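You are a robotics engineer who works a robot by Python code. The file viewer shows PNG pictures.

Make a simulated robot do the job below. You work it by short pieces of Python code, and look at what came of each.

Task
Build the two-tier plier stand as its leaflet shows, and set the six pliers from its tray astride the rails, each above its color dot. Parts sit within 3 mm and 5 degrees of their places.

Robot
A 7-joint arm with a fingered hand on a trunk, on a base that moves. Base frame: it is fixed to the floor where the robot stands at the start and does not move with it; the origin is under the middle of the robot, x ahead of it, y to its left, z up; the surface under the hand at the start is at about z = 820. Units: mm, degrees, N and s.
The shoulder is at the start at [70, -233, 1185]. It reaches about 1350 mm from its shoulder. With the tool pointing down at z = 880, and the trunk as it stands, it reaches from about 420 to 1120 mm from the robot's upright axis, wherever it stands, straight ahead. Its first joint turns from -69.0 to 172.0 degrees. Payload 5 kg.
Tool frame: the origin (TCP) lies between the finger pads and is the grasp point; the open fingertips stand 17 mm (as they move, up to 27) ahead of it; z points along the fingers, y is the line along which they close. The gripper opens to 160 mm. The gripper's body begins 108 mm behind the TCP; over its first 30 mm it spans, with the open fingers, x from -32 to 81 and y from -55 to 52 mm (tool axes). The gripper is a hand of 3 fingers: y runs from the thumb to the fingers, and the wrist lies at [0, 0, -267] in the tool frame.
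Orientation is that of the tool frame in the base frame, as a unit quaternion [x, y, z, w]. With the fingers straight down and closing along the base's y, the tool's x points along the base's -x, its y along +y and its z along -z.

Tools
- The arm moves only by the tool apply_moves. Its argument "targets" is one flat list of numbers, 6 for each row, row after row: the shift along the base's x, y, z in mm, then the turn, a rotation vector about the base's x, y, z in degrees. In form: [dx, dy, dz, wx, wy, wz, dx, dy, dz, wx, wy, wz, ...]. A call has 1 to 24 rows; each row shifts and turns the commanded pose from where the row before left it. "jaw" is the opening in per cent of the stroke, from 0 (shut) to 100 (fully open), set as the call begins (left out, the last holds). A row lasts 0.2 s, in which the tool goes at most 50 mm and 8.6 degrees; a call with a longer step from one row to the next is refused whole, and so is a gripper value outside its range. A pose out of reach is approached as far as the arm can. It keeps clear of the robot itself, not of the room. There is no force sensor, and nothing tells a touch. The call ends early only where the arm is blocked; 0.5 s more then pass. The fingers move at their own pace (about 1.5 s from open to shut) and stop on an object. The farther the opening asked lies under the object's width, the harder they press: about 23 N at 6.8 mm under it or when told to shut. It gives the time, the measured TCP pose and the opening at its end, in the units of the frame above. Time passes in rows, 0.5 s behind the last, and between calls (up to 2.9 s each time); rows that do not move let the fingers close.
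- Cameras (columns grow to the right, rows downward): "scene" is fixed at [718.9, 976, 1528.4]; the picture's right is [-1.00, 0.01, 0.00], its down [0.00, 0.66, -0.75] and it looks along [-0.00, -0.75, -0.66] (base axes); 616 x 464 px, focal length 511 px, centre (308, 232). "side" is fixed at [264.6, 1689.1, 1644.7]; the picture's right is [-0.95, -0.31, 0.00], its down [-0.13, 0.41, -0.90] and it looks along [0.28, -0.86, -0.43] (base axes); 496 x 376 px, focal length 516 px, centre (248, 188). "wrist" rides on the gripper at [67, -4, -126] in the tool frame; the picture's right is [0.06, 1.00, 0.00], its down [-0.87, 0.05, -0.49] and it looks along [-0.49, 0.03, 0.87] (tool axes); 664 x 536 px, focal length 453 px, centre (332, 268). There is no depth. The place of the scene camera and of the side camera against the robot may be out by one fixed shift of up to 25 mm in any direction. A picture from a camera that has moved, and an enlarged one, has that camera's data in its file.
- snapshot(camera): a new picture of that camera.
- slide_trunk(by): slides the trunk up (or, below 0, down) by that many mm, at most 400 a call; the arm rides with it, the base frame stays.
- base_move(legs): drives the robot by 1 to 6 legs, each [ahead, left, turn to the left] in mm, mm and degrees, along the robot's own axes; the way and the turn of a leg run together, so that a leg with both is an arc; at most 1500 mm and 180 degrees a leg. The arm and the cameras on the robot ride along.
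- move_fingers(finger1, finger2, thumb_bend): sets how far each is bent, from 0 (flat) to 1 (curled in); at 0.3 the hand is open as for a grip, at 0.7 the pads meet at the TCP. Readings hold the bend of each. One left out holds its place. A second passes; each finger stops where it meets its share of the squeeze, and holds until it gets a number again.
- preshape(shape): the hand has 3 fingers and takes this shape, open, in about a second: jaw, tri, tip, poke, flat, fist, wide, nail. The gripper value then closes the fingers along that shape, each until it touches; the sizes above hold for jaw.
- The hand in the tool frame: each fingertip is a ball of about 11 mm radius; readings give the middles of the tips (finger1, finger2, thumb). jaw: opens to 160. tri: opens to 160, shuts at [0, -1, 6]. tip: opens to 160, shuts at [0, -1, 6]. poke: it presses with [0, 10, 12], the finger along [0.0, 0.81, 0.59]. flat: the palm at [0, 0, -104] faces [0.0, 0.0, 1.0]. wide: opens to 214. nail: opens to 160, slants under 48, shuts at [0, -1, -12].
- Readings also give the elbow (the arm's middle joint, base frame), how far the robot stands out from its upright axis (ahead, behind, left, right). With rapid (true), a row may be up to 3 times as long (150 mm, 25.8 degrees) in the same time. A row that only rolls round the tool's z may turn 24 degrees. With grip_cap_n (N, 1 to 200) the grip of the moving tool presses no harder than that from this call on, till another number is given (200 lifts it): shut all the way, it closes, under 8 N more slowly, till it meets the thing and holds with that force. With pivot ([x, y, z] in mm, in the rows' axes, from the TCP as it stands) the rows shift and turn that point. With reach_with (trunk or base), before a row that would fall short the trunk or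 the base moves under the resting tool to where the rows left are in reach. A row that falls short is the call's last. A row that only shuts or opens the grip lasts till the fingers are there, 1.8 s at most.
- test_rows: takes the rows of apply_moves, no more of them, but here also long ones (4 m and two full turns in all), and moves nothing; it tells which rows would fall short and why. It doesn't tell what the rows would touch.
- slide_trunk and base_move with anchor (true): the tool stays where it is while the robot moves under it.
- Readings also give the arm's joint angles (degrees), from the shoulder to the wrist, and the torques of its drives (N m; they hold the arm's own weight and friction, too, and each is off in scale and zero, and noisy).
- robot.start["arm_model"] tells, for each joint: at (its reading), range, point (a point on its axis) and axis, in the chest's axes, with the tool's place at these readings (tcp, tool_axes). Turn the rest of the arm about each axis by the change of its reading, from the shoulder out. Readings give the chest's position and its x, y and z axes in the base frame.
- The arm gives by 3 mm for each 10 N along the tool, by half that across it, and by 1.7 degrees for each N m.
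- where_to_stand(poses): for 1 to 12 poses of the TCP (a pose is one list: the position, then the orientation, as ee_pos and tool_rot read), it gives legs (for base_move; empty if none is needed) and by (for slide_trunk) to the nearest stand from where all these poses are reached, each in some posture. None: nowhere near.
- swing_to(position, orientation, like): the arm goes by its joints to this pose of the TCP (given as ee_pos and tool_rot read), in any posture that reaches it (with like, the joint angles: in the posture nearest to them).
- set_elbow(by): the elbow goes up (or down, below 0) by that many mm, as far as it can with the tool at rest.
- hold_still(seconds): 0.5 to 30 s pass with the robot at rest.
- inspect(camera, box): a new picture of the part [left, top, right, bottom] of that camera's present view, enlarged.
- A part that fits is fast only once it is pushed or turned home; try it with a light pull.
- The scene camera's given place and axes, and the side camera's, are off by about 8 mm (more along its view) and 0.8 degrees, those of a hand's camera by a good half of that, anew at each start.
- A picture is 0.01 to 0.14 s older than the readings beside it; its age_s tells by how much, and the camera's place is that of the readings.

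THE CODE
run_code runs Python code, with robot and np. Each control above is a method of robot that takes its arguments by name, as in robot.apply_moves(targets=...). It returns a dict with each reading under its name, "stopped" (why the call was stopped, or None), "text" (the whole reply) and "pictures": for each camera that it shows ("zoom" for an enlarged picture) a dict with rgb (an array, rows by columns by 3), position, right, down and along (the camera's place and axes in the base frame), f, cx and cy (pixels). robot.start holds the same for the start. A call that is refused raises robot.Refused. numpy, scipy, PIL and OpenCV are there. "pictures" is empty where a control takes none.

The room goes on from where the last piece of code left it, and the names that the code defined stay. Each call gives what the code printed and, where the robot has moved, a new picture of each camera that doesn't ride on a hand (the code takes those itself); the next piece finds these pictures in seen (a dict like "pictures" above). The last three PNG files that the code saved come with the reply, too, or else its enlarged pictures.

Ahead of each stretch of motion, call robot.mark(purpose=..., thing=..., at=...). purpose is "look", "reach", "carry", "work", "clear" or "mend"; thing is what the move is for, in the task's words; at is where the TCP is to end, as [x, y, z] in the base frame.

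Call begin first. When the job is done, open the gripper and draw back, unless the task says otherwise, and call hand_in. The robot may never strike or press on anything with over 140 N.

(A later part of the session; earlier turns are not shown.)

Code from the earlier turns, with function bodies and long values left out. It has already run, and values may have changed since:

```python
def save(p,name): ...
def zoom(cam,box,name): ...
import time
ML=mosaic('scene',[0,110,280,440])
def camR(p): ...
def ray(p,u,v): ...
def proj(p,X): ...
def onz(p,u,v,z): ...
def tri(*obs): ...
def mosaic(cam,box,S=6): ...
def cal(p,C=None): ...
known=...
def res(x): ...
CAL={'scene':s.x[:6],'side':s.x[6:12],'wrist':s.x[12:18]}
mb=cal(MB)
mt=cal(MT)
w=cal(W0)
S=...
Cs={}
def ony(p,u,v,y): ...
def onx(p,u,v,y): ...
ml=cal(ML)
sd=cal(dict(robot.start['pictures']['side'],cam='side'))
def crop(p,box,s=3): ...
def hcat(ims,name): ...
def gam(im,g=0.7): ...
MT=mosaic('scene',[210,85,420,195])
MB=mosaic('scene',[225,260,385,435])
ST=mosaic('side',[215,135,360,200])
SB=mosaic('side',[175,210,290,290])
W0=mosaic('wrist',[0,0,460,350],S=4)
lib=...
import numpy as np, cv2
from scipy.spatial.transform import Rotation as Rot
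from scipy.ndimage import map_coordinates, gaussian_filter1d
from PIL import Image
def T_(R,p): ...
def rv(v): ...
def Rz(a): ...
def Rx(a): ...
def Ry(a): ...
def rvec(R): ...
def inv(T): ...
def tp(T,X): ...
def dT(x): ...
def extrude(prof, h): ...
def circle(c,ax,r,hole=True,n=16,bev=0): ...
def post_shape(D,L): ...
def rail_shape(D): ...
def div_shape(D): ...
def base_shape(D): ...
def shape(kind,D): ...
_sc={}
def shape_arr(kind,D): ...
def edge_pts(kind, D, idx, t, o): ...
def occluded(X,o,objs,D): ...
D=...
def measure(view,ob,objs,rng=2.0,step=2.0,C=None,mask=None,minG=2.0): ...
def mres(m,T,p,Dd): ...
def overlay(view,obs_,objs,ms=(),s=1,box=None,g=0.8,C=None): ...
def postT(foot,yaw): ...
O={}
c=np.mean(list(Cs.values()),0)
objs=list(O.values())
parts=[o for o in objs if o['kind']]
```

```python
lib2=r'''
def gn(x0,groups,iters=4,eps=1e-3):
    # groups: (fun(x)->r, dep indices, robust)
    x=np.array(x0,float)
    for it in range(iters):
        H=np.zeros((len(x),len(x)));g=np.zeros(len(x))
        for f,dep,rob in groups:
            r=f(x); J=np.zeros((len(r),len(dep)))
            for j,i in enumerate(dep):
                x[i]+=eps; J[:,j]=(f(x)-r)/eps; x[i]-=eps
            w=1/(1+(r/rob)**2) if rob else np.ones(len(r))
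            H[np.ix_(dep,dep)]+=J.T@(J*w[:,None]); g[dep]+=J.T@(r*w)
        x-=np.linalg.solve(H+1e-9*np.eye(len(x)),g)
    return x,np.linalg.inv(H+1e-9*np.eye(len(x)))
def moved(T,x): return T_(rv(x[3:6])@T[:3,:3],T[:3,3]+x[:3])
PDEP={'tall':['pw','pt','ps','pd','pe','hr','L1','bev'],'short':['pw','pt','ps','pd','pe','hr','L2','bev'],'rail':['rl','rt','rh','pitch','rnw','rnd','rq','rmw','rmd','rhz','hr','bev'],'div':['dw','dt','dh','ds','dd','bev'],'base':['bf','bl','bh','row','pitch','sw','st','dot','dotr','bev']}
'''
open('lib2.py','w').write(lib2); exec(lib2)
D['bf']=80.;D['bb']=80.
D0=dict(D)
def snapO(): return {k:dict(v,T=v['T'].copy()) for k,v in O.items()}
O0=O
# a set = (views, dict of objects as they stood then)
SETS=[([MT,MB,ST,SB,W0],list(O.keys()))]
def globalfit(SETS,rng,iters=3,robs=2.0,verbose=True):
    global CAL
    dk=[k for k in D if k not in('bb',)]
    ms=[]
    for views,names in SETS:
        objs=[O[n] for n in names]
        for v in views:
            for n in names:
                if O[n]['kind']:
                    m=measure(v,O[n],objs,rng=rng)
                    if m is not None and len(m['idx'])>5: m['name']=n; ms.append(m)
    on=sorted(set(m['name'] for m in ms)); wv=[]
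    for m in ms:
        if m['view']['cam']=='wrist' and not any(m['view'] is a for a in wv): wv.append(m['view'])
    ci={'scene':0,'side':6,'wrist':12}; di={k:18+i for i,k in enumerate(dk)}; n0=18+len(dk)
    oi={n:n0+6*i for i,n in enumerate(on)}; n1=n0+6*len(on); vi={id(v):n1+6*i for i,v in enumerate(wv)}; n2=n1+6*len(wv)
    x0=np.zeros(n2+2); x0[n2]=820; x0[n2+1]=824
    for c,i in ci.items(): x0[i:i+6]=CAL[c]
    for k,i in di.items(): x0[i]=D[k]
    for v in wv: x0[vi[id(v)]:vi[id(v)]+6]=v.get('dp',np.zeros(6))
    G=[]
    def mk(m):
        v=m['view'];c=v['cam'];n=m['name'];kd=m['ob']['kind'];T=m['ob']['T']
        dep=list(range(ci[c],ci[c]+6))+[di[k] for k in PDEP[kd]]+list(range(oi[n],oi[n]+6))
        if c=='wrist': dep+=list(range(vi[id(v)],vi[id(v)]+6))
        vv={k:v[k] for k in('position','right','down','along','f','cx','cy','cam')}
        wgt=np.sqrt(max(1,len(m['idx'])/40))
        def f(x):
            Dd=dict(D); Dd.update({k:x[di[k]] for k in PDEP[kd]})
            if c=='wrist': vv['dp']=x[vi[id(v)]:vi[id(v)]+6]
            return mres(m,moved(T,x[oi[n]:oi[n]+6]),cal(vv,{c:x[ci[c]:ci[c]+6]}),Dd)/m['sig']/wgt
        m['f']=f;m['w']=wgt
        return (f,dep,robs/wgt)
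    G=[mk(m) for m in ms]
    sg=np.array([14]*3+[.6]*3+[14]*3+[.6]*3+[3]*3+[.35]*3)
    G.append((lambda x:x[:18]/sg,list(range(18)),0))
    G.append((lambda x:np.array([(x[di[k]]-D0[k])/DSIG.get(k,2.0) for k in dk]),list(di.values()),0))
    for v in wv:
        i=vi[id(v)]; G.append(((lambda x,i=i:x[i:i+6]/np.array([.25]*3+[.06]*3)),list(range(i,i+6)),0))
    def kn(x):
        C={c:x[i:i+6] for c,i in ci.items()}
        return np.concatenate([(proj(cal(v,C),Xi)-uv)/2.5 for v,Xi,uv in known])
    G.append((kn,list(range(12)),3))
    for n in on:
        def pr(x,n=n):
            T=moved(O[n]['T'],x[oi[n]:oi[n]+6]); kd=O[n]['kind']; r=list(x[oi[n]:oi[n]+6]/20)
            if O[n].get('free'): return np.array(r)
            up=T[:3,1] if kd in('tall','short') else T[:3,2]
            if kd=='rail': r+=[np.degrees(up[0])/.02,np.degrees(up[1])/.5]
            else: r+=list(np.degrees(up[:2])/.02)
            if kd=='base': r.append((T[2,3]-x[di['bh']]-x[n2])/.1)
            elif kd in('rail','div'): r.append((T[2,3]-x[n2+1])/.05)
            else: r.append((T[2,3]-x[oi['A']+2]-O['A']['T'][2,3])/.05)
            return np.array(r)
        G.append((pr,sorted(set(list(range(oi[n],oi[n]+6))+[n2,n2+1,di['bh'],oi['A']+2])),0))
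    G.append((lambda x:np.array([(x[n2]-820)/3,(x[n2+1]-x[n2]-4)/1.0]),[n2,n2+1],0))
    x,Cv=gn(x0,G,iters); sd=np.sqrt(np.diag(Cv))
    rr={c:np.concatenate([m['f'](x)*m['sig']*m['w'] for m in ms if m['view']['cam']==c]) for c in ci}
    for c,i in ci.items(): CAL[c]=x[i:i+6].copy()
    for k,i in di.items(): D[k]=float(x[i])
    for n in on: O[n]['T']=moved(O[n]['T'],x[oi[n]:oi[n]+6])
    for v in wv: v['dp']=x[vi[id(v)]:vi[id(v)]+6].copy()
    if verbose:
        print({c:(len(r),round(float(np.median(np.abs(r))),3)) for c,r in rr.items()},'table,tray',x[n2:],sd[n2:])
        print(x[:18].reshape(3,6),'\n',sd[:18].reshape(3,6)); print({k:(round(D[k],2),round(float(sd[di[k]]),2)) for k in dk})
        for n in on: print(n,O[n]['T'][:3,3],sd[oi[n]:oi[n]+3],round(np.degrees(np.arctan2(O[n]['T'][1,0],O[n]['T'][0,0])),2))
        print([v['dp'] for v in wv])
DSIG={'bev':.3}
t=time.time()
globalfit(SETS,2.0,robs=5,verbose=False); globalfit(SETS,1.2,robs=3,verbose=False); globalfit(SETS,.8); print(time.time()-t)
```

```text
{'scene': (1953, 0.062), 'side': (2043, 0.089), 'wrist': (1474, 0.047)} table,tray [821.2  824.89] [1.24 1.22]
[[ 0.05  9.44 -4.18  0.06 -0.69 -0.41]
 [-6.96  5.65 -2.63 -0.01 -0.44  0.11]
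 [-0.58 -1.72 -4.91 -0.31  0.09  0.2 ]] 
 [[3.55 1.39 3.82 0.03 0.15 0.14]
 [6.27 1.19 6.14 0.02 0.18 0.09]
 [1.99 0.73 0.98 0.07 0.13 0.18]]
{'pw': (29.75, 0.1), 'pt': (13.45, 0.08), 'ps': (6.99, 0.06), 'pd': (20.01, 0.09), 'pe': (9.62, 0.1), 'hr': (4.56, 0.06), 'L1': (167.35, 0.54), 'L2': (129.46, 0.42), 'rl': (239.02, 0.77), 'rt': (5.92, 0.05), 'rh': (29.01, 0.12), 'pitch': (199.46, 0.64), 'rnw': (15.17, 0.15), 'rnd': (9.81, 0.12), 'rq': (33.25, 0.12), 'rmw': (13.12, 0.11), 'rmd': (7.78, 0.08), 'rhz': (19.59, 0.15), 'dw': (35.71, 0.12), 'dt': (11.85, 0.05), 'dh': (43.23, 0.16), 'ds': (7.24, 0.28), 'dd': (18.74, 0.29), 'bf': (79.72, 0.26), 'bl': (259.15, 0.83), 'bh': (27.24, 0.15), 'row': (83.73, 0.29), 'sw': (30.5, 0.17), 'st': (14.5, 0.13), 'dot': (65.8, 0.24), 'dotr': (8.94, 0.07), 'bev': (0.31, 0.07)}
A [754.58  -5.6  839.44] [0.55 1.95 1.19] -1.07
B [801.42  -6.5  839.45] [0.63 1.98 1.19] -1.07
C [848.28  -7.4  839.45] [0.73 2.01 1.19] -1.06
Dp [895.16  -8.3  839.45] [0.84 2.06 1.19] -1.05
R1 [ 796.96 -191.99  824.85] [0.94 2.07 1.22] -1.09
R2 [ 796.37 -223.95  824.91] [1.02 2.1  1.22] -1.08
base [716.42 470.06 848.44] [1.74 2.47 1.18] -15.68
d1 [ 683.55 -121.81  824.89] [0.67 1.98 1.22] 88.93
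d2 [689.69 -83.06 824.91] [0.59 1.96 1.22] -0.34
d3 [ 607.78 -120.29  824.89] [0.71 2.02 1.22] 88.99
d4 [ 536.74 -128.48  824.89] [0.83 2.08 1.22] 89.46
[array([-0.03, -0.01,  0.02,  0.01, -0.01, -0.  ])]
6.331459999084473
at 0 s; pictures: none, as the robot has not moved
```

```python
AM=robot.start['arm_model']
Jp=np.array(AM['point']);Ja=np.array(AM['axis']);Ja/=np.linalg.norm(Ja,axis=1)[:,None];Jq0=np.array(AM['at']);Jr=np.array(AM['range'])
def orth(M):
    U,_,Vt=np.linalg.svd(M); return U@Vt
Tt0=T_(orth(np.array(AM['tool_axes']).T),AM['tcp'])
def rodr(a,t):
    K=np.array([[0,-a[2],a[1]],[a[2],0,-a[0]],[-a[1],a[0],0]]); return np.eye(3)+np.sin(t)*K+(1-np.cos(t))*K@K
def fk(q):
    T=np.eye(4);ps=[];ax=[]
    for i in range(7):
        ps.append(T[:3,:3]@Jp[i]+T[:3,3]);ax.append(T[:3,:3]@Ja[i])
        R=rodr(Ja[i],np.radians(q[i]-Jq0[i])); T=T@T_(R,Jp[i]-R@Jp[i])
    return T@Tt0,np.array(ps),np.array(ax)
mid=Jr.mean(1);half=(Jr[:,1]-Jr[:,0])/2
def ik(Tc,q,it=60,cen=0.3):
    q=np.array(q,float)
    for k in range(it):
        T,ps,ax=fk(q); e=np.r_[(Tc[:3,3]-T[:3,3])/300,Rot.from_matrix(Tc[:3,:3]@T[:3,:3].T).as_rotvec()]
        J=np.r_[np.cross(ax,T[:3,3]-ps).T/300,ax.T]
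        u=(q-mid)/half
        Wi=np.diag(1/(1+30*np.abs(u)**12))
        Jp_=Wi@J.T@np.linalg.inv(J@Wi@J.T+1e-3*np.eye(6))
        dq=Jp_@e
        if k<it-8: dq+=(np.eye(7)-np.linalg.pinv(J)@J)@(-cen*np.sign(u)*np.abs(u)**5)
        m=np.abs(dq).max(); dq*=min(1,.3/m) if m>0 else 1
        q=np.clip(q+np.degrees(dq),Jr[:,0],Jr[:,1])
    T,ps,ax=fk(q); e=np.r_[(Tc[:3,3]-T[:3,3]),rvec(Tc[:3,:3]@T[:3,:3].T)]
    return q,np.linalg.norm(e),ps
def toolR(z,y):
    z=np.array(z,float);z/=np.linalg.norm(z);y=np.array(y,float);y-=z*(y@z);y/=np.linalg.norm(y);return np.array([np.cross(y,z),y,z]).T
TB=O['base']['T']; bb=TB[:3,0]; aa=TB[:3,1]; ez=np.array([0,0,1.]); ex=np.array([1.,0,0]); ey=np.array([0,1.,0])
def B(x,y,z): return tp(O['base']['T'],[x,y,z])
def cs(a): return np.cos(np.radians(a)),np.sin(np.radians(a))
KP={}
KP['postpickA y-x']=T_(toolR(-ez,-ex),[755,-100,850]);KP['postpickD y-x']=T_(toolR(-ez,-ex),[895,-80,850])
KP['postpickA y+x']=T_(toolR(-ez,ex),[755,-100,850])
KP['place+a BL']=T_(toolR(aa,bb),B(42,100,70));KP['place+a FR']=T_(toolR(aa,bb),B(-42,-100,60))
KP['place-a BL']=T_(toolR(-aa,-bb),B(42,100,70));KP['place-a FR']=T_(toolR(-aa,-bb),B(-42,-100,60))
KP['railplace']=T_(toolR(-ez,bb),B(42,0,140));KP['railplace-']=T_(toolR(-ez,-bb),B(42,0,140))
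KP['pegpick']=T_(toolR(-ez,ey),[575,-42,880])
for tl in(0,30):
    c,s=cs(tl)
    KP['peg FL %d'%tl]=T_(toolR(bb*c-ez*s,-aa),B(-110,100,100));KP['peg FR %d'%tl]=T_(toolR(bb*c-ez*s,-aa),B(-110,-100,100))
KP['plier green']=T_(toolR(-ez,-ex),[880,-340,840]);KP['plier blue']=T_(toolR(-ez,-ex),[545,-340,840])
rng_=np.random.default_rng(0)
seeds=[Jq0,[60,30,-30,90,0,0,0],[90,60,-70,90,-30,0,0],[30,20,0,90,0,30,0]]
def best(T,stand):
    x,y,h,z=stand; Tc=inv(T_(Rz(h),[x,y,z])@T_(np.eye(3),[4,1,0]))@T; bs=None
    for s in seeds:
      for q7 in(-100,100):
        s=np.array(s,float); s[6]=q7
        q,e,ps=ik(Tc,s,40)
        mg=np.minimum(q-Jr[:,0],Jr[:,1]-q)
        sc=mg[:6].min() if e<2 else -e
        if bs is None or sc>bs[0]: bs=(sc,q,ps)
    return bs
t=time.time()
for stand in [(0,-5,0,1185),(0,400,0,1185),(0,400,0,1350)]:
    print(stand)
    for k,T in KP.items():
        sc,q,ps=best(T,stand); print('  %-16s'%k,round(sc),np.round(q),'elbow',np.round(ps[3]+[stand[0],stand[1],stand[3]]))
print(time.time()-t)
```

```text
(0, -5, 0, 1185)
  postpickA y-x    15 [ 110.   27. -117.  103.  -69.   13.  -15.] elbow [ 556. -458. 1347.]
  postpickD y-x    14 [ 106.   17. -118.   78.  -70.   20.  -29.] elbow [ 593. -371. 1326.]
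  postpickA y+x    10 [ 106.   28. -111.  103.  -74.   11.  163.] elbow [ 559. -468. 1320.]
  place+a BL       16 [ 43.  -7. -53.  79. -24.  -8. 126.] elbow [ 458. -134.  796.]
  place+a FR       33 [ 31.  10. -52. 109. -25. -16. 131.] elbow [ 372. -305.  721.]
  place-a BL       -324 [  96.  -23. -145.    7.    8.  115.   95.] elbow [ 574.    5. 1206.]
  place-a FR       -253 [  98.  -23. -147.   17.    3.  115.   87.] elbow [ 573.    4. 1229.]
  railplace        -125 [ 122.  -23. -129.   53.  -54.   55. -161.] elbow [ 503.   12. 1439.]
  railplace-       -125 [ 117.  -23. -121.   47.  -71.   47.    6.] elbow [ 521.   15. 1401.]
  pegpick          17 [ 115.   25. -113.  126.  -67.   11.   99.] elbow [ 545. -442. 1395.]
  peg FL 0         -261 [  72.  -23. -104.   65.  -10. -115. -158.] elbow [ 542.   18. 1028.]
  peg FR 0         -94 [  76.  -23. -108.   95.   -1. -115. -162.] elbow [ 552.   17. 1059.]
  peg FL 30        -230 [  67.  -23.  -88.   68.   14. -115.  172.] elbow [528.  19. 993.]
  peg FR 30        -84 [  58.  -21.  -82.   99.   -8. -115. -172.] elbow [503.  -2. 921.]
  plier green      10 [ 106.   38. -119.   82.  -74.   16.  -47.] elbow [ 515. -551. 1303.]
  plier blue       6 [ 113.   61. -117.  133.  -78.    4.  -21.] elbow [ 347. -711. 1289.]
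(0, 400, 0, 1185)
  postpickA y-x    11 [113. -12. 121.  98.  62.  19.   6.] elbow [ 585.  258. 1384.]
  postpickD y-x    15 [107.  -8. 121.  74.  67.  24.  24.] elbow [ 605.  220. 1338.]
  postpickA y+x    8 [ 107.  -15.  112.   97.   71.   14. -171.] elbow [ 597.  281. 1332.]
  place+a BL       39 [ 33.  25. -36. 105. -39.   4. 137.] elbow [372. -45. 767.]
  place+a FR       22 [ 12.  34. -13. 122. -49.  11. 139.] elbow [ 197. -139.  735.]
  place-a BL       -220 [ 101.  -23. -147.   16.   21.  115.   78.] elbow [ 570.  409. 1257.]
  place-a FR       -108 [ 120.  -23. -147.   75.  -84.   63.  -38.] elbow [ 519.  409. 1418.]
  railplace        20 [ 128.    8. -127.   98.  -54.   34. -167.] elbow [ 518.  122. 1517.]
  railplace-       16 [ 121.   12. -116.   96.  -68.   29.    8.] elbow [ 549.   89. 1462.]
  pegpick          0 [ 119.   70. -118.  124.  -84.    8.   53.] elbow [ 271. -345. 1282.]
  peg FL 0         0 [  1. -23. -61. 113.  75.  -1.  45.] elbow [ 97. 419. 682.]
  peg FR 0         7 [-10. -12. -54. 137.  65.  -7.  38.] elbow [ -9. 318. 649.]
  peg FL 30        -36 [ 130.  -23. -120.  116.  -84.  -13.  -23.] elbow [ 462.  421. 1496.]
  peg FR 30        -4 [ 134.  -23. -127.  141.  -84.  -19.   -3.] elbow [ 444.  418. 1521.]
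  plier green      4 [ 102.   47. -121.   45.  -80.   22.  -93.] elbow [ 465. -220. 1252.]
  plier blue       29 [-16. 117. -13. 105. -55.  18. -69.] elbow [ 167. -333. 1417.]
(0, 400, 0, 1350)
  postpickA y-x    12 [  90.   58. -108.   91.  -72.   -0.  -57.] elbow [ 392. -288. 1343.]
  postpickD y-x    15 [ 93.  -8. 116.  68.  67.  12.  29.] elbow [ 625.  220. 1362.]
  postpickA y+x    11 [  88.   58. -106.   91.  -73.   -1.  122.] elbow [ 390. -289. 1335.]
  place+a BL       49 [ 28.  26. -44.  94. -31.  14. 126.] elbow [337. -52. 912.]
  place+a FR       35 [  6.  33. -20. 109. -46.  18. 121.] elbow [ 149. -129.  882.]
  place-a BL       -219 [  88.  -23. -147.   10.   19.  115.   80.] elbow [ 572.  408. 1299.]
  place-a FR       -141 [ 101.  -23. -147.   60.  -84.   59.  -32.] elbow [ 571.  409. 1416.]
  railplace        20 [ 114.    8. -127.   97.  -54.   20. -167.] elbow [ 584.  120. 1562.]
  railplace-       17 [ 107.   12. -115.   96.  -67.   14.    8.] elbow [ 601.   84. 1498.]
  pegpick          8 [  91.   70. -107.  120.  -76.   -7.   49.] elbow [ 291. -345. 1348.]
  peg FL 0         5 [ -6. -18. -55. 102.  67.   6.  63.] elbow [ 30. 373. 828.]
  peg FR 0         20 [-16.  -3. -49. 123.  60.   0.  61.] elbow [-65. 230. 807.]
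  peg FL 30        -32 [  56.    5.  -92.  114.   -5. -115. -165.] elbow [ 531.  154. 1037.]
  peg FR 30        1 [-14. -22. -43. 133.  76. -26.  31.] elbow [-32. 403. 848.]
  plier green      12 [  86.   45. -112.   38.  -72.   18.  -94.] elbow [ 482. -205. 1310.]
  plier blue       27 [-39. 111.  -1. 100. -46.   9. -69.] elbow [ 218. -355. 1482.]
9.485182762145996
at 0 s; pictures: none, as the robot has not moved
```

```python
# fast posture sweep: for a tool axis and TCP, sample the self-motion and return feasible postures
def postures(T,stand,n=6):
    x,y,h,z=stand; Tw=T_(Rz(h),[x,y,z])@T_(np.eye(3),[4,1,0]); Tc=inv(Tw)@T; out=[]
    for s in ([110,27,-110,103,-69,13,0],[40,20,-50,100,-25,0,0],[0,0,-50,110,60,0,0],[70,30,-90,100,0,-80,0]):
        s=np.array(s,float); Tf=fk(s)[0]
        q,e,ps=ik(Tc,s,30)
        if e<2: out.append((np.minimum(q-Jr[:,0],Jr[:,1]-q)[:6].min(),q,tp(Tw,ps[3])))
    return out
Jr7=Jr[6].copy(); Jr[6]=[-1000,1000]; mid=Jr.mean(1);half=(Jr[:,1]-Jr[:,0])/2
K2={}
K2['pA']=T_(toolR(-ez,-ex),[755,-150,850]);K2['pD']=T_(toolR(-ez,-ex),[895,-100,850]);K2['gr']=T_(toolR(-ez,-ex),[880,-345,840]);K2['bl']=T_(toolR(-ez,-ex),[545,-345,840]);K2['peg']=T_(toolR(-ez,ey),[575,-42,880])
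K2['BL']=T_(toolR(aa,bb),B(42,100,125));K2['FR']=T_(toolR(aa,bb),B(-42,-100,85))
K2['rail']=T_(toolR(-ez,bb),B(42,33,170))
c,s=cs(45);K2['pl']=T_(toolR(aa*c-ez*s,bb),B(42,66,200))
c,s=cs(15)
K2['gFL']=T_(toolR(bb*c-ez*s,-aa),B(-115,100,100));K2['gFR']=T_(toolR(bb*c-ez*s,-aa),B(-115,-100,100));K2['gBL']=T_(toolR(bb*c-ez*s,-aa),B(20,100,135))
def elbow_ok(e):
    front=(e[:2]-np.array([485,0]))@bb[:2]
    return e[2]>940 or front<-110
t=time.time()
print(list(K2))
for stand in [(0,300,0,1350),(0,300,0,1500),(0,450,-15,1350),(0,450,-15,1500),(-100,450,-15,1400),(-100,550,-15,1400),(0,550,-30,1400),(0,650,-30,1400),(-100,400,0,1400),(-100,300,15,1400),(-100,450,15,1400),(0,450,15,1400)]:
    row=[]
    for k,T in K2.items():
        ps=[p for p in postures(T,stand) if elbow_ok(p[2])]
        row.append(round(max([p[0] for p in ps])) if ps else -1)
    print(stand,row)
print(time.time()-t)
```

```text
['pA', 'pD', 'gr', 'bl', 'peg', 'BL', 'FR', 'rail', 'pl', 'gFL', 'gFR', 'gBL']
(0, 300, 0, 1350) [12, 13, 13, 21, 10, 36, 32, 17, 40, -1, 6, 0]
(0, 300, 0, 1500) [19, 18, 18, 25, 16, 36, 46, 17, 46, -1, 12, 6]
(0, 450, -15, 1350) [13, 12, -1, 19, 12, 38, 39, 17, 31, 2, 16, 6]
(0, 450, -15, 1500) [18, 16, -1, 21, 17, 35, 45, 16, 34, 8, 23, 11]
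(-100, 450, -15, 1400) [14, 18, -1, 15, 14, 30, 39, 13, 31, 5, 17, 18]
(-100, 550, -15, 1400) [13, -1, -1, 14, 14, 35, 37, 14, 30, 10, 24, 21]
(0, 550, -30, 1400) [13, 16, -1, 14, 15, 30, 37, 10, 31, 10, 20, 12]
(0, 650, -30, 1400) [17, -1, -1, 14, 14, 34, 34, 16, 30, 17, 18, 18]
(-100, 400, 0, 1400) [15, 13, -1, 18, 12, 40, 48, 16, 47, 2, 15, 11]
(-100, 300, 15, 1400) [18, 14, 14, 24, 11, 46, 41, 15, 46, 0, 9, 5]
(-100, 450, 15, 1400) [16, 13, 12, 27, 13, 52, 42, 14, 41, 8, 17, 12]
(0, 450, 15, 1400) [19, 16, 15, 43, 24, 42, 32, 14, 28, 6, 11, 9]
12.529808521270752
at 0 s; pictures: none, as the robot has not moved
```

```python
print(list(K2))
for stand in [(0,450,15,1500),(-60,450,15,1500),(-60,500,15,1500),(-60,500,25,1500),(-120,480,25,1480),(-60,550,30,1500),(0,520,20,1500),(0,500,5,1500),(-40,450,5,1500)]:
    row=[]
    for k,T in K2.items():
        ps=[p for p in postures(T,stand) if elbow_ok(p[2])]
        row.append(round(max([p[0] for p in ps])) if ps else -1)
    print(stand,row)
stand=(-40,470,15,1500)
for k,T in K2.items():
    print(k,[(round(m),np.round(q[:6]).astype(int).tolist(),np.round(e).astype(int).tolist()) for m,q,e in postures(T,stand)])
```

```text
['pA', 'pD', 'gr', 'bl', 'peg', 'BL', 'FR', 'rail', 'pl', 'gFL', 'gFR', 'gBL']
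(0, 450, 15, 1500) [25, 20, 19, 48, 27, 50, 42, 16, 32, 9, 21, 13]
(-60, 450, 15, 1500) [23, 19, 11, 39, 24, 57, 48, 15, 40, 10, 22, 14]
(-60, 500, 15, 1500) [23, 19, -1, 38, 26, 58, 50, 15, 39, 13, 22, 17]
(-60, 500, 25, 1500) [30, 22, -1, 49, 37, 53, 47, 13, 34, 14, 19, 19]
(-120, 480, 25, 1480) [24, 19, -1, 50, 41, 59, 50, 13, 41, 14, 22, 19]
(-60, 550, 30, 1500) [37, 25, -1, 49, 41, 53, 43, 11, 33, 17, 17, 22]
(0, 520, 20, 1500) [29, 22, 17, 48, 34, 49, 43, 14, 30, 14, 17, 18]
(0, 500, 5, 1500) [21, 19, 10, 31, 21, 52, 46, 16, 36, 12, 22, 15]
(-40, 450, 5, 1500) [20, 18, 6, 29, 19, 49, 49, 17, 42, 9, 23, 12]
pA [(23, [64, 74, -94, 74, -61, 1], [386, -201, 1418]), (19, [52, 74, -76, 73, -65, -3], [374, -204, 1392]), (15, [77, 15, 112, 72, 69, -6], [630, 226, 1367]), (20, [54, 74, -80, 73, -64, -2], [376, -204, 1398])]
pD [(20, [70, 57, -98, 50, -64, 8], [506, -90, 1387]), (17, [67, 57, -90, 48, -67, 4], [500, -91, 1372]), (10, [72, 17, 101, 45, 74, -8], [618, 199, 1332]), (17, [67, 57, -90, 48, -67, 4], [500, -91, 1373])]
gr [(15, [47, 42, 34, 17, 11, -77], [494, -34, 1257])]
bl [(39, [50, 92, -96, 80, -45, 9], [238, -275, 1492]), (42, [16, 93, -65, 80, -42, 10], [248, -272, 1501]), (15, [73, 34, 118, 75, 69, -9], [584, 49, 1357]), (41, [25, 93, -73, 80, -43, 10], [245, -273, 1499])]
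peg [(26, [57, 87, -91, 108, -58, -11], [285, -258, 1466]), (23, [17, 86, -49, 108, -61, -13], [273, -261, 1446]), (21, [5, 85, -35, 107, -63, -13], [266, -262, 1434])]
BL [(40, [56, 50, -107, 88, 35, 24], [499, -44, 1279]), (44, [12, 31, -18, 87, -40, 23], [293, 30, 1035]), (55, [16, 39, -33, 89, -25, 27], [325, -21, 1081])]
FR [(40, [45, 64, -107, 97, 41, 33], [394, -159, 1301]), (47, [-9, 44, -12, 97, -33, 35], [162, -115, 1095]), (46, [0, 58, -37, 98, -4, 38], [234, -172, 1182])]
rail [(15, [95, 34, -114, 96, -69, 2], [627, 117, 1532])]
pl [(37, [75, 57, -95, 107, -31, -2], [515, -87, 1416]), (27, [42, 50, -46, 106, -57, -10], [457, -62, 1236])]
gFL [(11, [-8, -12, -36, 104, 68, -8], [12, 387, 957]), (11, [-8, -12, -36, 104, 68, -8], [13, 387, 957])]
gFR [(22, [-21, 0, -27, 122, 59, -14], [-84, 238, 966]), (22, [-21, 1, -28, 122, 60, -14], [-81, 233, 965])]
gBL [(15, [4, -8, -30, 101, 66, -19], [129, 377, 951]), (15, [4, -8, -30, 101, 66, -19], [130, 376, 951]), (4, [57, 28, -95, 104, -37, -111], [563, 159, 1223])]
at 0 s; pictures: none, as the robot has not moved
```

```python
hcat([gam(crop(W0,[540,540,900,720],2)['rgb'],.55),gam(crop(W0,[600,1000,920,1180],2)['rgb'],.55)],'a.png')
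sd=dict(robot.start['pictures']['side'],cam='side'); sc_=dict(robot.start['pictures']['scene'],cam='scene')
ims=[]
for v in (sc_,sd):
    im=v['rgb'].copy()
    for a in np.linspace(0,2*np.pi,100):
        u=proj(cal(v),[280*np.cos(a),450+280*np.sin(a),0]); cv2.circle(im,(int(u[0]),int(u[1])),1,(255,0,0),-1)
    ims.append(im)
hcat(ims,'b.png')
```

```text
at 0 s; pictures: a.png, b.png
```

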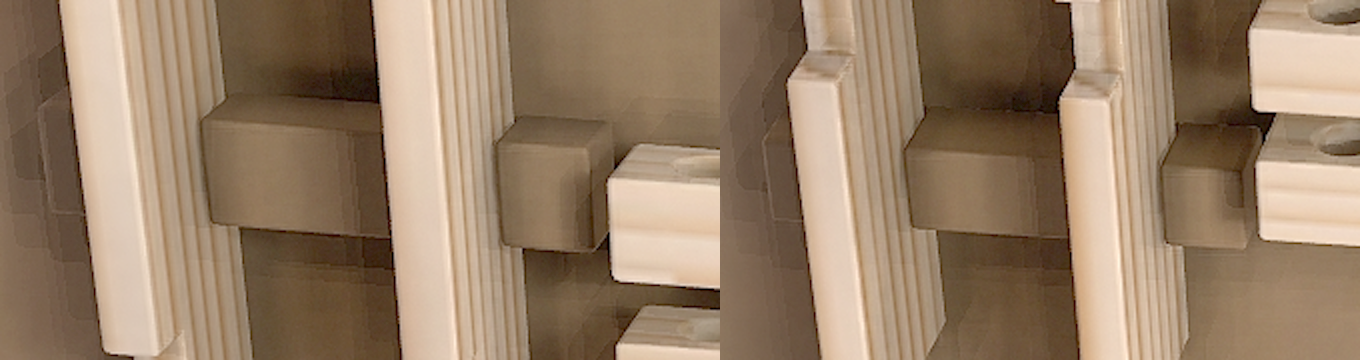

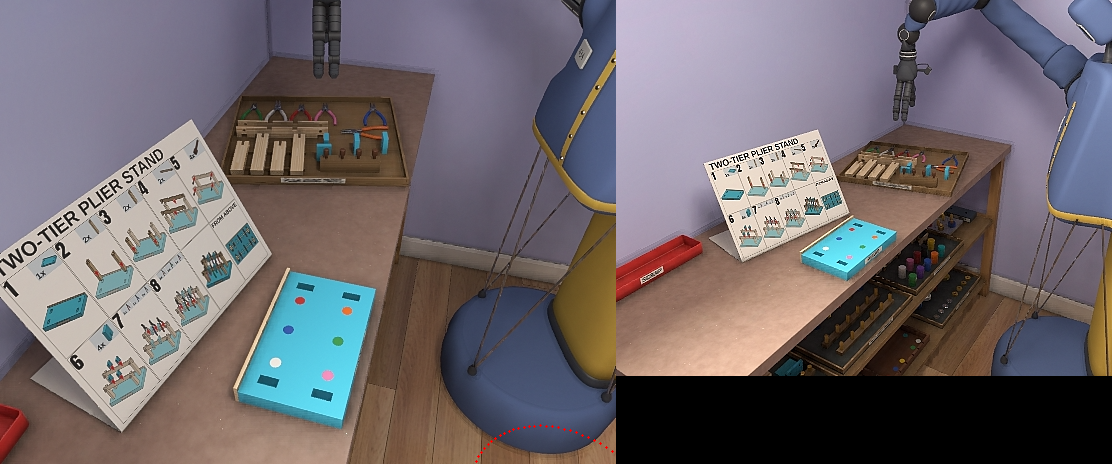

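```python
w=cal(W0)
bot=onz(w,540+612/2,540+122/2,824.9); print('block corner',bot, ony(w,540+590/2,540+148/2,bot[1]), ony(w,540+594/2,540+251/2,bot[1]))
bot=onz(w,600+(1262-720)/2,1000+126/2,824.9); print('block2 corner',bot, ony(w,600+(1242-720)/2,1000+171/2,bot[1]), ony(w,600+(1245-720)/2,1000+246/2,bot[1]))
lib3=r'''
ST8={}
def upd(r,show=True):
    ST8['r']=r; ST8['T']=T_(Rot.from_quat(r['tool_rot']).as_matrix(),r['ee_pos'])
    if show: print('t',r['time'],'ee',r['ee_pos'],'gap',r['finger_gap'],'q',np.round(r['joint angles']).astype(int).tolist(),'elbow',np.round(r['elbow']).astype(int).tolist(),'stop',r['stopped'])
    if r['stopped']: print(r['text'])
    return r
def now(): return ST8['T'].copy()
def lerpT(A,Bq,s): return T_(rv(rvec(Bq[:3,:3]@A[:3,:3].T)*s)@A[:3,:3],A[:3,3]+(Bq[:3,3]-A[:3,3])*s)
def dist(A,Bq,vm,vd): return max(np.linalg.norm(Bq[:3,3]-A[:3,3])/vm,np.linalg.norm(rvec(Bq[:3,:3]@A[:3,:3].T))/vd)
def dense(W,blend):
    # polyline with rounded corners; blend: mm cut at each inner corner
    P=[W[0]]
    if np.isscalar(blend): blend=[blend]*len(W)
    else: blend=[0]+list(blend)+[0]
    L=[dist(W[i],W[i+1],1,8.6/50) for i in range(len(W)-1)]
    for i in range(1,len(W)):
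        if i<len(W)-1 and blend[i]>0:
            a=lerpT(W[i],W[i-1],min(.5,blend[i]/max(L[i-1],1e-6)));b=lerpT(W[i],W[i+1],min(.5,blend[i]/max(L[i],1e-6)))
            s0=P[-1]; P+=[lerpT(s0,a,s) for s in np.linspace(0,1,30)[1:]]
            P+=[lerpT(lerpT(a,W[i],s),lerpT(W[i],b,s),s) for s in np.linspace(0,1,16)[1:]]
        else:
            s0=P[-1]; P+=[lerpT(s0,W[i],s) for s in np.linspace(0,1,30)[1:]]
    return P
def plan(W,blend=30,vm=48,vd=8.3,v0=.35,v1=.25,acc=.3):
    P=dense(W,blend); d=np.r_[0,np.cumsum([dist(P[i],P[i+1],vm,vd) for i in range(len(P)-1)])]; S=d[-1]
    if S<1e-6: return [W[0],W[-1]]
    for n in range(1,400):
        k=np.arange(n); v=np.minimum(1,np.minimum(v0+acc*k,v1+acc*k[::-1]))
        if v.sum()>=S: break
    s=np.cumsum(v)*S/v.sum(); out=[W[0]]
    for x in s:
        i=min(np.searchsorted(d,x,side='right')-1,len(P)-2); out.append(lerpT(P[i],P[i+1],min(1,(x-d[i])/max(d[i+1]-d[i],1e-9))))
    out[-1]=W[-1]
    return out
def rows(P): return [np.r_[P[i+1][:3,3]-P[i][:3,3],rvec(P[i+1][:3,:3]@P[i][:3,:3].T)] for i in range(len(P)-1)]
def run(P,jaw=None,cap=None,show=True):
    R=rows(P); n=int(np.ceil(len(R)/24)); ch=np.array_split(np.arange(len(R)),n)
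    for j,c in enumerate(ch):
        kw={}
        if jaw is not None and j==0: kw['jaw']=float(jaw)
        if cap is not None and j==0: kw['grip_cap_n']=cap
        r=upd(robot.apply_moves(targets=[float(x) for i in c for x in R[i]],**kw),show and j==n-1)
        if r['stopped']: ST8['cmd']=now(); return r
        ST8['cmd']=P[c[-1]+1].copy()
    if show: e=inv(ST8['cmd']); print('  rows',len(R),'off',now()[:3,3]-ST8['cmd'][:3,3],rvec(now()[:3,:3]@ST8['cmd'][:3,:3].T))
    return r
def go(W,jaw=None,cap=None,show=True,**k):
    if isinstance(W,np.ndarray): W=[W]
    return run(plan([ST8['cmd']]+list(W),**k),jaw,cap,show)
def grip(jaw,cap=None):
    kw={} if cap is None else {'grip_cap_n':cap}
    r=upd(robot.apply_moves(targets=[0]*6,jaw=float(jaw),**kw)); print('  tips',r['fingertips'],r['bend']); return r
def test(W):
    R=rows([ST8['cmd']]+list(W)); r=robot.test_rows(targets=[float(x) for a in R for x in a]); print(r['text']); return r
def sh(T,v): return T_(T[:3,:3],T[:3,3]+np.asarray(v,float))
def mark(p,thing,T): robot.mark(purpose=p,thing=thing,at=[float(round(x,1)) for x in (T[:3,3] if np.ndim(T)==2 else T)])
'''
open('lib3.py','w').write(lib3); exec(lib3)
upd(robot.start); ST8['cmd']=now()
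mark('reach','tall post',[752,-152,851])
r=upd(robot.slide_trunk(by=315,anchor=True)); print(r['text'])
```

```text
block corner [ 736.6  -176.93  824.9 ] [ 736.58 -176.93  835.54] [ 747.63 -176.93  837.19]
block2 corner [ 856.05 -179.05  824.9 ] [ 855.95 -179.05  836.59] [ 866.15 -179.05  837.99]
t 0.0 ee [691.0, -72.3, 1101.6] gap 160.0 q [125, 28, -104, 108, -84, 30, 78] elbow [498, -461, 1473] stop None
t 5.3 ee [691.0, -72.5, 1101.2] gap 160.0 q [104, 27, -114, 111, -70, 5, 83] elbow [573, -455, 1612] stop None
time: 5.3
ee_pos: [691.0, -72.5, 1101.2]
tool_rot: [0.0, 1.0, 0.0, -0.001]
finger_gap: 160.0
shape: jaw
bend: [0.3, 0.3, 0.3]
fingertips: [[15.1, 90.3, 6.9], [-15.2, 90.1, 7.2], [-0.5, -91.7, 5.5]]
joint angles: [103.9, 26.9, -113.6, 111.4, -69.6, 5.2, 82.9]
joint torques: [49.93, -3.09, 19.44, -3.73, 0.08, 0.52, -0.24]
elbow: [572.9, -454.8, 1612.2]
trunk travel left (down, up): [-890.0, 50.0]
robot x, y, heading: [0.3, -4.9, 0.0]
stands out: [742.0, 280.0, 280.0, 551.0]
chest position: [6.8, -5.2, 1500.1]
chest axes: [[1.0, 0.0, -0.0049], [0.0, 1.0, 0.003], [0.0049, -0.003, 1.0]]
at 5 s; pictures: scene, side
```

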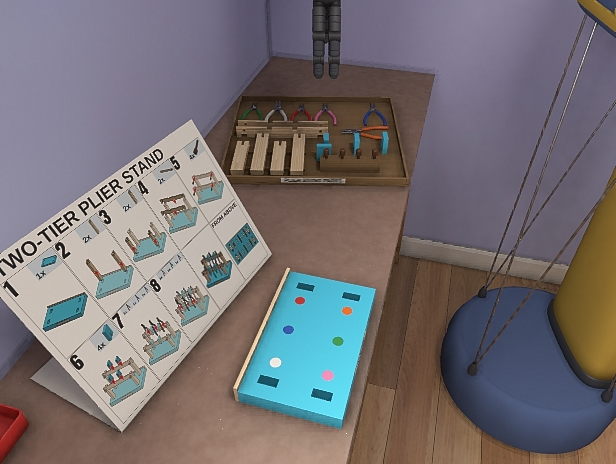

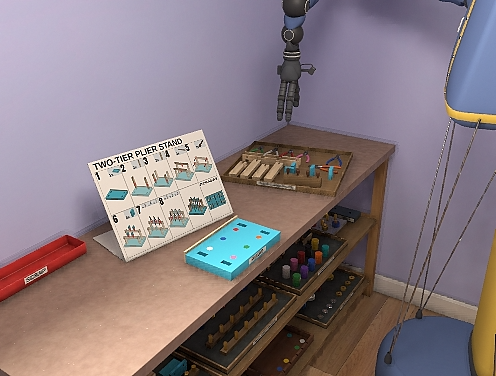

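```python
def leg(dx,dy,h0,dh):
    th=np.radians(dh); V=np.eye(2) if abs(th)<1e-6 else np.array([[np.sin(th)/th,-(1-np.cos(th))/th],[(1-np.cos(th))/th,np.sin(th)/th]])
    d=Rz(-h0)[:2,:2]@np.array([dx,dy]); a=np.linalg.solve(V,d); return [float(a[0]),float(a[1]),float(dh)]
L=leg(-10,455,0,15); print(L)
r=upd(robot.base_move(legs=[L],anchor=True)); print(r['text'])
```

```text
[49.61654184138488, 453.7072561119276, 15.0]
t 14.9 ee [690.1, -77.7, 1102.4] gap 160.1 q [116, 88, -121, 108, -85, -1, 35] elbow [321, -281, 1508] stop None
time: 14.9
ee_pos: [690.1, -77.7, 1102.4]
tool_rot: [-0.002, 1.0, -0.001, -0.002]
finger_gap: 160.1
shape: jaw
bend: [0.3, 0.3, 0.3]
fingertips: [[15.9, 90.3, 5.9], [-14.7, 90.1, 5.8], [-0.5, -91.7, 5.5]]
joint angles: [115.5, 87.6, -120.9, 108.0, -84.8, -1.1, 34.8]
joint torques: [19.24, -22.75, 17.22, -1.14, 0.12, 0.68, -0.07]
elbow: [321.4, -281.0, 1508.1]
trunk travel left (down, up): [-893.0, 47.0]
robot x, y, heading: [-9.0, 451.3, 15.1]
stands out: [602.0, 280.0, 280.0, 881.0]
chest position: [-4.3, 442.1, 1501.8]
chest axes: [[0.9661, 0.258, -0.0021], [-0.258, 0.9661, 0.0066], [0.0038, -0.0058, 1.0]]
at 15 s; pictures: scene, side
```

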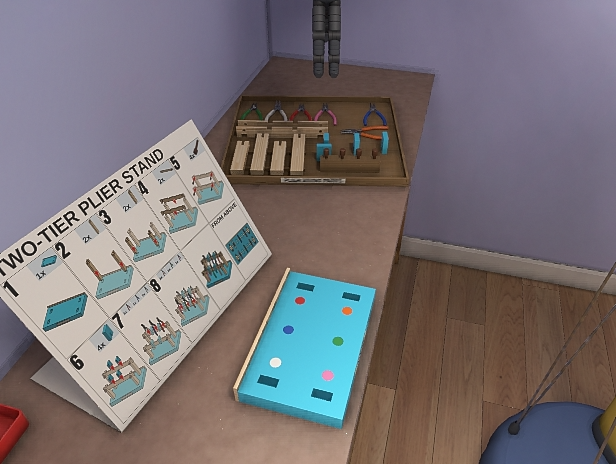

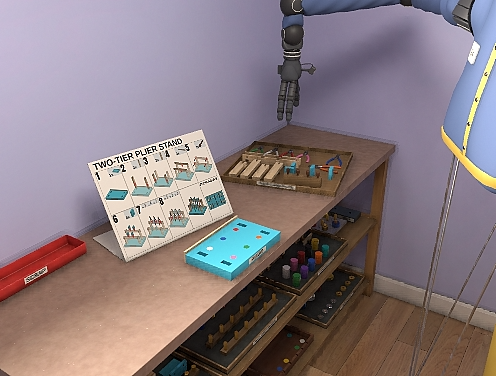

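```python
ST8['cmd']=now()
def post_grasp(ob,s,tipz=12.3,dz=0.3):
    T=ob['T']; R=toolR(-T[:3,1],-T[:3,0]); return T_(R,tp(T,[0,tipz+dz,s]))
GA=post_grasp(O['A'],149.5); print(GA)
def sockT(i,j,z): return O['base']['T']@T_(np.eye(3),[i*D['row']/2,j*D['pitch']/2,z])
# held: post pose in tool
H=inv(GA)@O['A']['T']
def standing(i,j,z): return sockT(i,j,z)@T_(Rz(180),[0,0,0])
PL=standing(1,1,15)@inv(H); print(PL)
midp=lerpT(sh(GA,[0,0,100]),PL,.5)
print(rvec(PL[:3,:3]@GA[:3,:3].T))
test([sh(GA,[0,0,110]),GA,sh(GA,[0,0,100]),T_(midp[:3,:3],[720,150,1080]),sh(PL,[0,0,60]),PL,sh(PL,[0,0,-40])])
mark('reach','tall post',GA)
go([sh(GA,[0,0,100])],jaw=27)
print(ST8['r']['fingertips'],ST8['r']['bend'])
r=robot.snapshot(camera='wrist'); save(r['pictures']['wrist'],'a.png')
HS2=mosaic('scene',[260,0,370,130]); save(HS2,'b.png')
```

```text
[[  -0.02   -1.      0.    751.8 ]
 [  -1.      0.02    0.   -155.08]
 [  -0.     -0.     -1.    852.03]
 [   0.      0.      0.      1.  ]]
[[   0.      0.96    0.27  780.28]
 [  -0.     -0.27    0.96  542.61]
 [   1.     -0.      0.   1012.95]
 [   0.      0.      0.      1.  ]]
[ -17.54 -119.19  119.48]
would fall short: row 5, 6, 7 (row 5: joint 3, 7 at its end (1 is at the shoulder); short by 235.0 mm and 50.0 degrees; another posture of the arm reaches the last pose; with reach_with the robot looks for a place from which the rows are in reach)
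fingertips at the last pose, as now bent (base frame): [[868.0, 525.0, 989.0], [868.0, 525.0, 959.0], [692.0, 573.0, 974.0]]
t 18.8 ee [750.9, -153.2, 953.7] gap 42.9 q [100, 81, -125, 90, -65, 2, -66] elbow [376, -256, 1503] stop None
  rows 14 off [-0.9   1.88  1.67] [ 0.24  0.24 -0.07]
[[14.7, 32.2, 6.4], [-16.0, 32.7, 6.0], [-0.2, -33.4, 5.1]] [0.59, 0.59, 0.59]
at 19 s; pictures: scene, side, a.png, b.png
```

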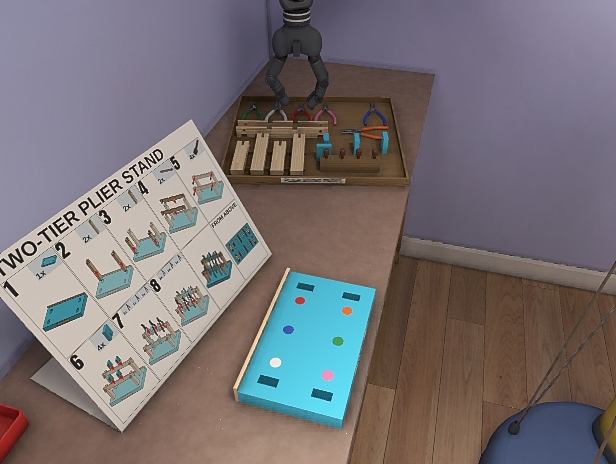

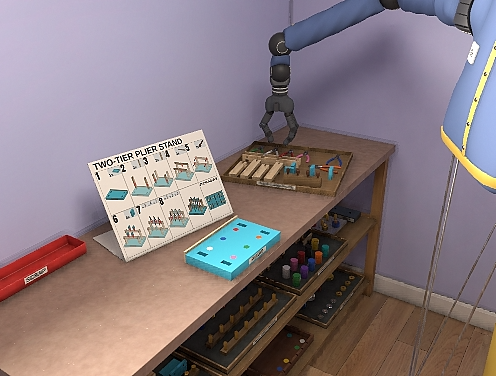

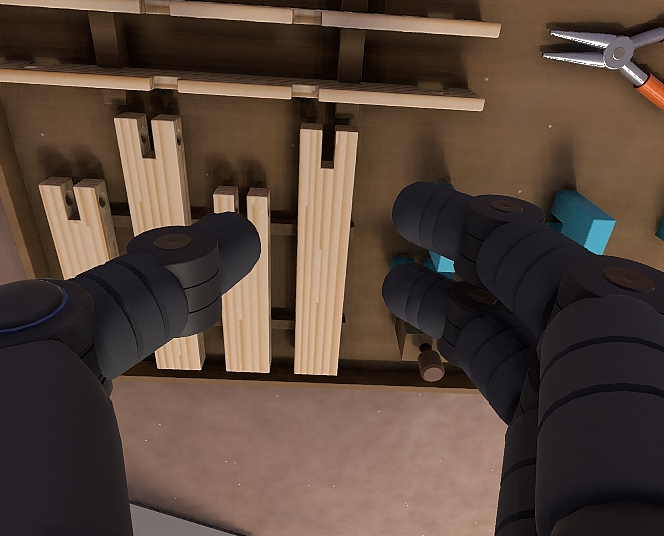

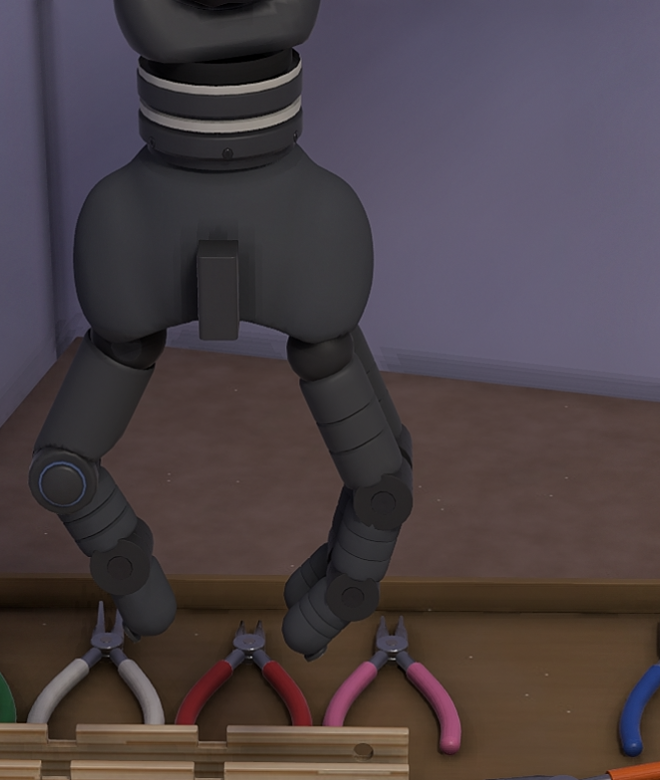

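```python
def handmask(v,dil=None):
    im=cv2.GaussianBlur(v['rgb'],(0,0),2).astype(int); R_,G_,B_=im[...,0],im[...,1],im[...,2]
    m=((B_>=R_-2)&(B_-R_<22)&(im.max(2)<100)&(np.abs(G_-R_)<12)).astype(np.uint8)
    m=cv2.morphologyEx(m,cv2.MORPH_OPEN,np.ones((9,9),np.uint8)); m=cv2.morphologyEx(m,cv2.MORPH_CLOSE,np.ones((15,15),np.uint8))
    d=dil or (9 if v['cam']!='wrist' else 21)
    v['mask']=cv2.dilate(m,np.ones((d,d),np.uint8))>0; return v
def shot(cam,box=None,S=6,pts=None,mg=12):
    if pts is not None:
        p=robot.snapshot(camera=cam)['pictures'][cam]; p['cam']=cam; u=proj(cal(p),np.array(pts)); box=np.r_[u.min(0)-mg,u.max(0)+mg]
    v=mosaic(cam,box or [0,0,664,536] if not isinstance(box,np.ndarray) else box,S); v['Ttool']=now(); v['tips']=np.array(ST8['r']['fingertips']); return handmask(v)
W1=shot('wrist',[0,0,664,400],S=3)
HD2=shot('side',[245,70,315,150]); HS2['Ttool']=now()
Tn=now(); hs=cal(HS2)
def onplane(p,u,v,T,axis,val):
    o,d=ray(p,u,v); Ti=inv(T); o=tp(Ti,o); d=Ti[:3,:3]@d; return o+d*(val-o[axis])/d[axis]
print('f2',[onplane(hs,*uv,Tn,0,x) for uv,x in [((307,633),-15),((350,596),-26),((379,501),-27),((320,352),-15)]])
print('th',[onplane(hs,*uv,Tn,0,x) for uv,x in [((151,612),0),((119,567),-11),((62,484),-13),((130,340),0)]])
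print('box',[onplane(hs,*uv,Tn,0,x) for uv,x in [((198,257),-48),((239,338),-48)]])
print('nail',onplane(hs,310,661,Tn,0,-15))
objs=list(O.values()); parts=[o for o in objs if o['kind']]
im=overlay(W1,parts,objs); im[W1['mask']]//=2; Image.fromarray(im).save('a.png'); save(HD2,'b.png')
```

```text
f2 [array([-15.  ,  29.83,   9.63]), array([-26.  ,  47.02, -11.94]), array([-27.  ,  57.89, -51.9 ]), array([ -15.  ,   35.01, -105.38])]
th [array([  0.  , -33.54,   8.51]), array([-11.  , -44.66, -16.27]), array([-13.  , -65.17, -51.69]), array([   0.  ,  -37.49, -103.58])]
box [array([ -48.  ,   -7.94, -153.4 ]), array([ -48.  ,    6.21, -123.94])]
nail [-15.    31.    21.91]
at 19 s; pictures: a.png, b.png
```

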